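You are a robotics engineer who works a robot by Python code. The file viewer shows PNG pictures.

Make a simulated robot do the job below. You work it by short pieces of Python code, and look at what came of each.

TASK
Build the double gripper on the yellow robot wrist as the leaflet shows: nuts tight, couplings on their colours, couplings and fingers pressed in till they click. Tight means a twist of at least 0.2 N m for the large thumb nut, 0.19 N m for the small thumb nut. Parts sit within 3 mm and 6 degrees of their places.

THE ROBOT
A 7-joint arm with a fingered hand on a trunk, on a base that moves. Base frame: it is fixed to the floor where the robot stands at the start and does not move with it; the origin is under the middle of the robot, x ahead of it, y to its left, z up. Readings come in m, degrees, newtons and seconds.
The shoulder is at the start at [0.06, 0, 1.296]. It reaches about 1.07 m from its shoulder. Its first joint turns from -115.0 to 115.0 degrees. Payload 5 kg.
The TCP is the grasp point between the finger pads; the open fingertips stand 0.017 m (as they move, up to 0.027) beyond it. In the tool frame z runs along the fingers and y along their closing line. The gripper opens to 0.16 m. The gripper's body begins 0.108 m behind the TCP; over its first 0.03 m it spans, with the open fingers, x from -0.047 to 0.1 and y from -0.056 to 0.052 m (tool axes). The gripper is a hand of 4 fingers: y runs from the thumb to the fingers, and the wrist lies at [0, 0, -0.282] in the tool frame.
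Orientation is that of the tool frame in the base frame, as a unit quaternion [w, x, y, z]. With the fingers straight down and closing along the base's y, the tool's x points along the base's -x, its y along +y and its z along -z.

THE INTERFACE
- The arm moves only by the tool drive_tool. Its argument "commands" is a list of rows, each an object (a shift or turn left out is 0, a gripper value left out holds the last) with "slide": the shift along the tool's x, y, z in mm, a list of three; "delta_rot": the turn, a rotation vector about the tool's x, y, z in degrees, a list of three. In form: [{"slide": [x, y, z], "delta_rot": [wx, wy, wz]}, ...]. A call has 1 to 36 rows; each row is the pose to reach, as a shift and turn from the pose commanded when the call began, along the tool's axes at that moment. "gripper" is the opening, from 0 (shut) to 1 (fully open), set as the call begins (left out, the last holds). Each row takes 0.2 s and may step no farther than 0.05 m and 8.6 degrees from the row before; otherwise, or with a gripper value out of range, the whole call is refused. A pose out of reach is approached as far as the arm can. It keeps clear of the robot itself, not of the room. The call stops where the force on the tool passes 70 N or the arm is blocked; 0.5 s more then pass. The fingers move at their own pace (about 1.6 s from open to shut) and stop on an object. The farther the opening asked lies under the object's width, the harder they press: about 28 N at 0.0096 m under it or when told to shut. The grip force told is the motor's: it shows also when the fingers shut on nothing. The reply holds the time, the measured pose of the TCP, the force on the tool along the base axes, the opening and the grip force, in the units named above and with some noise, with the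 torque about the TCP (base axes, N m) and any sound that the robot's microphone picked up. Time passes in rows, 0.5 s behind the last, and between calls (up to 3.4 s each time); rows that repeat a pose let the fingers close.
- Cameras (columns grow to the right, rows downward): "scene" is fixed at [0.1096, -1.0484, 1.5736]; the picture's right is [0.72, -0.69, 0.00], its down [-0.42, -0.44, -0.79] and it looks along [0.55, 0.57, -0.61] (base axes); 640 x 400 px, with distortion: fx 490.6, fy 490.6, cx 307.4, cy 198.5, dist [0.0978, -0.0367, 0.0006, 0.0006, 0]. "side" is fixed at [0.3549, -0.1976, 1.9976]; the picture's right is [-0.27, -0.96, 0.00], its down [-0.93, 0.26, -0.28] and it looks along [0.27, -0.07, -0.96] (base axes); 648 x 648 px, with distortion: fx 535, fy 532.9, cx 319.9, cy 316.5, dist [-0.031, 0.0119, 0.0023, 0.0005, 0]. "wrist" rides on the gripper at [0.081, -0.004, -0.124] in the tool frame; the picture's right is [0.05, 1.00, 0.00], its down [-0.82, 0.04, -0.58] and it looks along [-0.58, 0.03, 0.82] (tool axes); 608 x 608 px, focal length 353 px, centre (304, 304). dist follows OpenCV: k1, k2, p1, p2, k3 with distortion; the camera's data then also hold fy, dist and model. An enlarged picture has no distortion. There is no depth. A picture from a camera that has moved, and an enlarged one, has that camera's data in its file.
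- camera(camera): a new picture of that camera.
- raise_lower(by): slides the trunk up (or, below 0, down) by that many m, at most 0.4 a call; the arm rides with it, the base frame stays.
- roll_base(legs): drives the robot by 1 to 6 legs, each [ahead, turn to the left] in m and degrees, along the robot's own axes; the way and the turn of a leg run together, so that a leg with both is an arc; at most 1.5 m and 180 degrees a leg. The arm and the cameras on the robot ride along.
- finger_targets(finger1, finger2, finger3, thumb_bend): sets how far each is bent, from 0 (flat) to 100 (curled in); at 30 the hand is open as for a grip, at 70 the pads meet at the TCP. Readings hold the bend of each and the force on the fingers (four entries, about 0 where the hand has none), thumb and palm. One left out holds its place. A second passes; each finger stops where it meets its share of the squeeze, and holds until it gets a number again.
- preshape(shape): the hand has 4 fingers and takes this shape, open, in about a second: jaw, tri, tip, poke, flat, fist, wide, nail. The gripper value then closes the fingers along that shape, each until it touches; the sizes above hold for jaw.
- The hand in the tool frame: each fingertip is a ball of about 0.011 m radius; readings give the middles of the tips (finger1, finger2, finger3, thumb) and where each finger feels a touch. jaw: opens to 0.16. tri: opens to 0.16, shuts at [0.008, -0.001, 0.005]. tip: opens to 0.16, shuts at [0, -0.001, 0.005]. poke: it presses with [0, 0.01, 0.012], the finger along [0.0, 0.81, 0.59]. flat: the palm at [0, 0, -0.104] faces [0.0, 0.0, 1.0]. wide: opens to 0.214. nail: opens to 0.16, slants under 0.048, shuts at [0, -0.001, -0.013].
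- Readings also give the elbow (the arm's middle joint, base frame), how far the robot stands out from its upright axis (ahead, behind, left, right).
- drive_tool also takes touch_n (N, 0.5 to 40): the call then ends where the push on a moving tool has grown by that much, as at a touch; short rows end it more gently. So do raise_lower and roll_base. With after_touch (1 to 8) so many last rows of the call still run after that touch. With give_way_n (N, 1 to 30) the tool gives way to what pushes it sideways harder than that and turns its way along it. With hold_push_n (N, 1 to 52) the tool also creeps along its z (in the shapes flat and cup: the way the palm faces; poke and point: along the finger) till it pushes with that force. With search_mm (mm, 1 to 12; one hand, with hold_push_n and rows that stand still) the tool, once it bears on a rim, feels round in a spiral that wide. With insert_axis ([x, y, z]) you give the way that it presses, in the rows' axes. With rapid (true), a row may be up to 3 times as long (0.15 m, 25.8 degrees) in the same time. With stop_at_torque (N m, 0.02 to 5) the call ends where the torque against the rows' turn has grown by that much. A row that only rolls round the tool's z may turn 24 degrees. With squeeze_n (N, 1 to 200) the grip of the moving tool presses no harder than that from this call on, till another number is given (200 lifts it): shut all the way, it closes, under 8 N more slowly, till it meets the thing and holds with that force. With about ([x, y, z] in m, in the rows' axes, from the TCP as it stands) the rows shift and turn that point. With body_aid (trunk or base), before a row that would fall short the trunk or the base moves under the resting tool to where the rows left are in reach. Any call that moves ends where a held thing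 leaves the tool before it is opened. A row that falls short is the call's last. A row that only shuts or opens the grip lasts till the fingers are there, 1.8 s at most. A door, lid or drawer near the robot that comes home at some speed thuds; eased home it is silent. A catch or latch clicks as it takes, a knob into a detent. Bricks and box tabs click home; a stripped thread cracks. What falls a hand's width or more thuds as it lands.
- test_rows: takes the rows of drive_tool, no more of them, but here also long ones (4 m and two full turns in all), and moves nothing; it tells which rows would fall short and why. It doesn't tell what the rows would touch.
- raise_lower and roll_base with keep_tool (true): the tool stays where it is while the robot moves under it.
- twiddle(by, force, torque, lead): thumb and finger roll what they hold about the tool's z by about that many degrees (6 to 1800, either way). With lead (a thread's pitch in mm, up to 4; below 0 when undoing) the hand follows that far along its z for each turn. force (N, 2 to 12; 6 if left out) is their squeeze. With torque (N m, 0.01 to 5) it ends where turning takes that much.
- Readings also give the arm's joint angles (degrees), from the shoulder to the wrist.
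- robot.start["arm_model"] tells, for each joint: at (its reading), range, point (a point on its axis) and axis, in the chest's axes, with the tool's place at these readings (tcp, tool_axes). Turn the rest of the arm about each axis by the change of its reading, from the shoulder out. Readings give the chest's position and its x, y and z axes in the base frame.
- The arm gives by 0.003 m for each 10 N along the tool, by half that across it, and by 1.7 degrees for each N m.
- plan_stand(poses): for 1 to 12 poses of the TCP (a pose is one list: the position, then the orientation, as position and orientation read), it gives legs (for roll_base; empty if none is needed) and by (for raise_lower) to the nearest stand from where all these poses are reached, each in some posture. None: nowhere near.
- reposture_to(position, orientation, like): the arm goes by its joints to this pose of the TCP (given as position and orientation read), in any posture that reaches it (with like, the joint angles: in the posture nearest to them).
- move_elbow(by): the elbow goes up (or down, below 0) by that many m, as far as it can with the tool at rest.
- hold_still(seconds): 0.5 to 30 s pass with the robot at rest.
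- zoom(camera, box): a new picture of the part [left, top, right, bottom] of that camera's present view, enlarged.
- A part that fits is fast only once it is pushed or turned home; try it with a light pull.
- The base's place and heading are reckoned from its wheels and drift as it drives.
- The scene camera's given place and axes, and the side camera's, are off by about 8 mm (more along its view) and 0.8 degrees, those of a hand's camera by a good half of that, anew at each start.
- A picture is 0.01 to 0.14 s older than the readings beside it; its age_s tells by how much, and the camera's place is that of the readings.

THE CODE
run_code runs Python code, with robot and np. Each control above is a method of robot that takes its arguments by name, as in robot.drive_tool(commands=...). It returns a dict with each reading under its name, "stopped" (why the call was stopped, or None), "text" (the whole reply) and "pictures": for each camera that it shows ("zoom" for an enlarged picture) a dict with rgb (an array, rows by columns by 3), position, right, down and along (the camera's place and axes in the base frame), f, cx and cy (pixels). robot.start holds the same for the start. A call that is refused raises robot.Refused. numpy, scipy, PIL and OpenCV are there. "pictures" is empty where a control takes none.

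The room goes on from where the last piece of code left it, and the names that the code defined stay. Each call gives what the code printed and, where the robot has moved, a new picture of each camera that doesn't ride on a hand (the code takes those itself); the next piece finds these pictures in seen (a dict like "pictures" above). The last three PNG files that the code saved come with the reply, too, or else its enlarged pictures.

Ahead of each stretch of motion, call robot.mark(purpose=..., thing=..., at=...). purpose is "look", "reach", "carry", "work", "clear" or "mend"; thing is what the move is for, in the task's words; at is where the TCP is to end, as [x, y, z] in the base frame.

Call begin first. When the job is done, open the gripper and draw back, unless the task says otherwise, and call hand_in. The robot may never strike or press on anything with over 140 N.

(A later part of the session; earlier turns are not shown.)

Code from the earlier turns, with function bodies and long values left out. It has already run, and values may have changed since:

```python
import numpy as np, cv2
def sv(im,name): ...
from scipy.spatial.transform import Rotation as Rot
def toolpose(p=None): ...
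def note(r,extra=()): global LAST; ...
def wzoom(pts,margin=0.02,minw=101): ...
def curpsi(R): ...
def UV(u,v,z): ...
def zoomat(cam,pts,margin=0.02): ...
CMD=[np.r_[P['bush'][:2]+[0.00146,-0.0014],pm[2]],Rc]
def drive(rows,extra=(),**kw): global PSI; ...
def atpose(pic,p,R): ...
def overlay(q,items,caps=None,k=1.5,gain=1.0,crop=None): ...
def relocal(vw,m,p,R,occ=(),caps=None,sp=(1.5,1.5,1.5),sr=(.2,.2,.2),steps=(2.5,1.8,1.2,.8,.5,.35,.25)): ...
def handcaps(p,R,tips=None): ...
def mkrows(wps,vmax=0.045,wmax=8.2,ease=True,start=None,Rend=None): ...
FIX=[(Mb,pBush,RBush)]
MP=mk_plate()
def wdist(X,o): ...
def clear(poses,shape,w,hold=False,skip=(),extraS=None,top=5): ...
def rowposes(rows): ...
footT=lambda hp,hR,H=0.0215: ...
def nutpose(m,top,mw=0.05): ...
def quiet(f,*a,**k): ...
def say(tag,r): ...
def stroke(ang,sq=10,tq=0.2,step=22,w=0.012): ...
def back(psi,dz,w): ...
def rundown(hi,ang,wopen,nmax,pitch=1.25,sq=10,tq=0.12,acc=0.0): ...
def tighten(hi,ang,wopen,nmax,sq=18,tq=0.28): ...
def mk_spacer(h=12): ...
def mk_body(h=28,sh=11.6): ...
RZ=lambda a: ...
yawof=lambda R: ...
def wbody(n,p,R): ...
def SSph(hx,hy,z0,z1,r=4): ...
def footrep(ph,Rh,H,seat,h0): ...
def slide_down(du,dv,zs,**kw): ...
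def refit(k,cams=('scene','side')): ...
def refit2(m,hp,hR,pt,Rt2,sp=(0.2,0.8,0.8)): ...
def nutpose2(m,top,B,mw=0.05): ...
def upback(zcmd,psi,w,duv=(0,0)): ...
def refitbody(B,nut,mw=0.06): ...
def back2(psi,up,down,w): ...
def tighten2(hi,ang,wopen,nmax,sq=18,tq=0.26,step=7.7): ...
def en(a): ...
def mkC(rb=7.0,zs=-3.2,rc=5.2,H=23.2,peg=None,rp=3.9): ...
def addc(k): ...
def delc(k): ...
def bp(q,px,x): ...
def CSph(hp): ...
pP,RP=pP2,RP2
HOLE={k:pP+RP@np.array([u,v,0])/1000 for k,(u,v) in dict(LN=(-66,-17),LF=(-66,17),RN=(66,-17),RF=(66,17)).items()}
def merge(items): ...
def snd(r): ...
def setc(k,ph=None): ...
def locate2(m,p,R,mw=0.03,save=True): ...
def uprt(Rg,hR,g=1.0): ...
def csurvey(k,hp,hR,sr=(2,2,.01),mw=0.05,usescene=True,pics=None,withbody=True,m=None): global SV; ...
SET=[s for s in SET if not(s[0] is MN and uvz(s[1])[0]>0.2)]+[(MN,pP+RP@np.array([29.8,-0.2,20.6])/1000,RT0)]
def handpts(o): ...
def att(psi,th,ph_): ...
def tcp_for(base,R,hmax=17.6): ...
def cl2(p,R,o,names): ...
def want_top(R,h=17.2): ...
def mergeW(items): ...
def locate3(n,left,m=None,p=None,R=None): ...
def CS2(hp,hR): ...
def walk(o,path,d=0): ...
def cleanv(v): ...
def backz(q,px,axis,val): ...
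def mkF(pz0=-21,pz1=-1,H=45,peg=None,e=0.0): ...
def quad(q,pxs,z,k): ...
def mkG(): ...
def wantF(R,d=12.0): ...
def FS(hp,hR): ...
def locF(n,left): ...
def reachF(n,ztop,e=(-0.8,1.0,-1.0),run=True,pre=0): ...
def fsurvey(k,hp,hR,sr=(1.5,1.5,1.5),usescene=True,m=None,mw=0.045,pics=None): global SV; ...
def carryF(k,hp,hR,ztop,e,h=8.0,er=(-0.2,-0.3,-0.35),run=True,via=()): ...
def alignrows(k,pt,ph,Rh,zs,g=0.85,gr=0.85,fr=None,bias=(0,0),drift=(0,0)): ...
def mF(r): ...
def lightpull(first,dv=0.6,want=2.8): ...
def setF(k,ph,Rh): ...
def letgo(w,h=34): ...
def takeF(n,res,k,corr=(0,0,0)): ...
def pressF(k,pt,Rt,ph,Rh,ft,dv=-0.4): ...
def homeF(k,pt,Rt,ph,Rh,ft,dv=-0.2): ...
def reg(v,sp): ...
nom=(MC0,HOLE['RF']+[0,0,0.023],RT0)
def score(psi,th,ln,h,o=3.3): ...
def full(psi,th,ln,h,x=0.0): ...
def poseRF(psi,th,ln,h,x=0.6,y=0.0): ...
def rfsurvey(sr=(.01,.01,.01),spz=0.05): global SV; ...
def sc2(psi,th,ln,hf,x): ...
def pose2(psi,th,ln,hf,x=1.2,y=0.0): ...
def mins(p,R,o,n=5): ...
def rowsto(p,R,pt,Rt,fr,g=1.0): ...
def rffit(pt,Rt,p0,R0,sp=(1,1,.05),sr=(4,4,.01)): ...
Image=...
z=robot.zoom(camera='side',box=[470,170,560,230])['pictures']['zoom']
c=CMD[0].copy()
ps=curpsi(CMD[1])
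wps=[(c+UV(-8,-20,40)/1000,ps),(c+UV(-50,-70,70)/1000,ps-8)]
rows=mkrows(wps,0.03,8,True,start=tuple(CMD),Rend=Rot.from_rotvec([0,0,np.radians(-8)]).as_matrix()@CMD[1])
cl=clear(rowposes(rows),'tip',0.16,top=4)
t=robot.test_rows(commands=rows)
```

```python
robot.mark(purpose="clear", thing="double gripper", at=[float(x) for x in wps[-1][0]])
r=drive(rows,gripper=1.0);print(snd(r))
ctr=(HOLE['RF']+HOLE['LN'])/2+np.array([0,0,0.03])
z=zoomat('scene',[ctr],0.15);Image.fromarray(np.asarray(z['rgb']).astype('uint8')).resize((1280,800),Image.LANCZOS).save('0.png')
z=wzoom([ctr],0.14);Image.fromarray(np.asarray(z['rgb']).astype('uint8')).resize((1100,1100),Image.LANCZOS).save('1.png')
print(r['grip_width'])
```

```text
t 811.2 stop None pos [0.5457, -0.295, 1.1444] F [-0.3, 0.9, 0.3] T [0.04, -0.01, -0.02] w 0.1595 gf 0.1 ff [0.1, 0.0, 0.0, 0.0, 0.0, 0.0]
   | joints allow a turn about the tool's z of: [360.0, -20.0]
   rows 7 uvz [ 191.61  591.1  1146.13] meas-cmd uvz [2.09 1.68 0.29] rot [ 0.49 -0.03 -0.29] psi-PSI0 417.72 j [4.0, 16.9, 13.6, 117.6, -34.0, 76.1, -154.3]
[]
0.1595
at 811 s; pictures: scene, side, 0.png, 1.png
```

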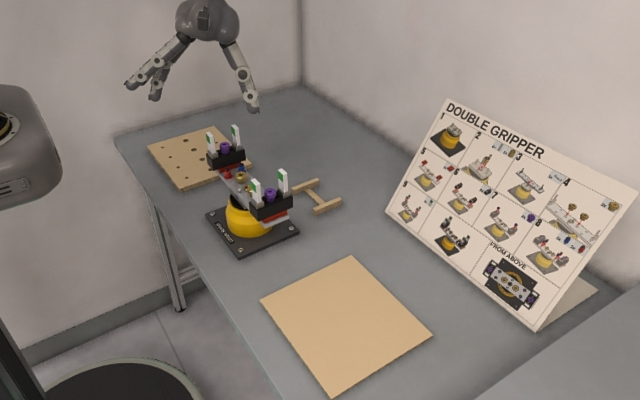

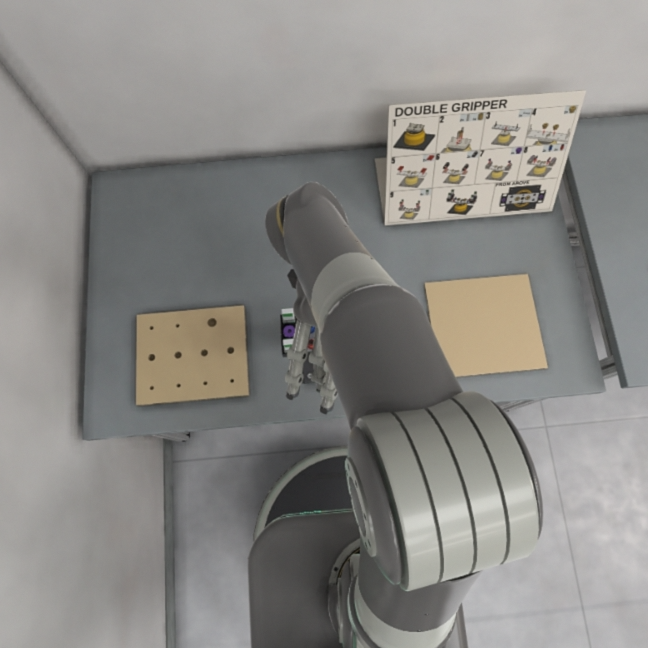

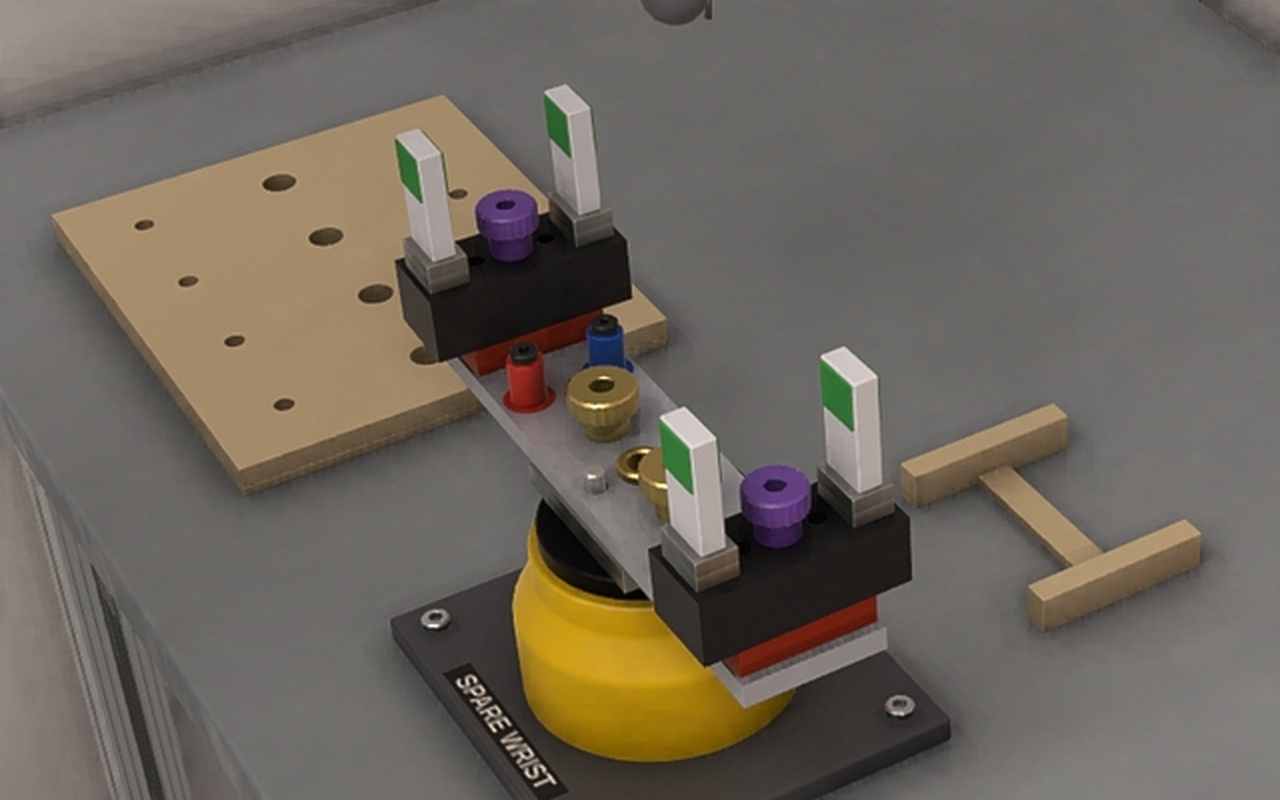

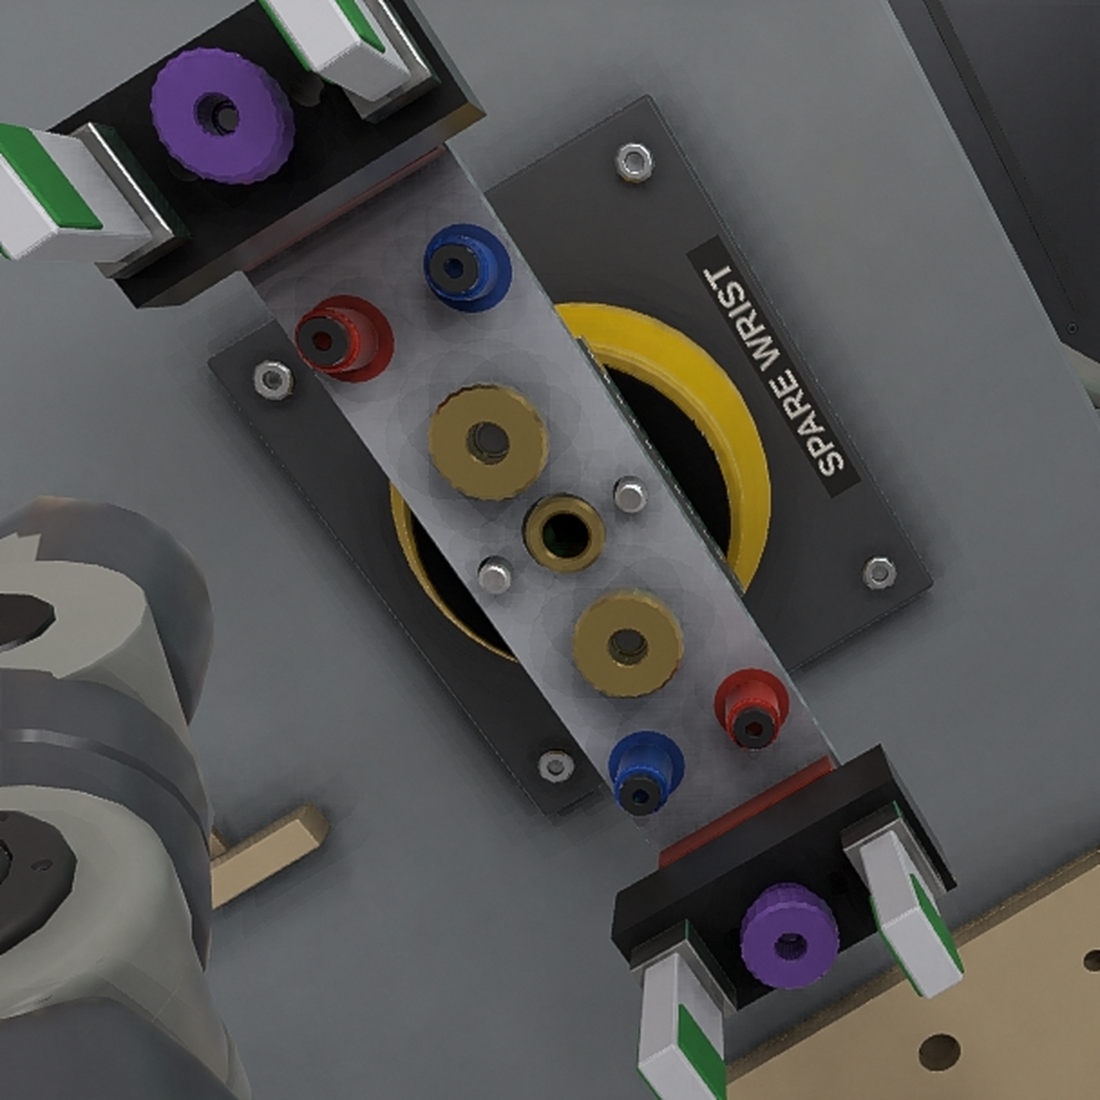

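Request:
hand_in()

```text
Handed in.
```

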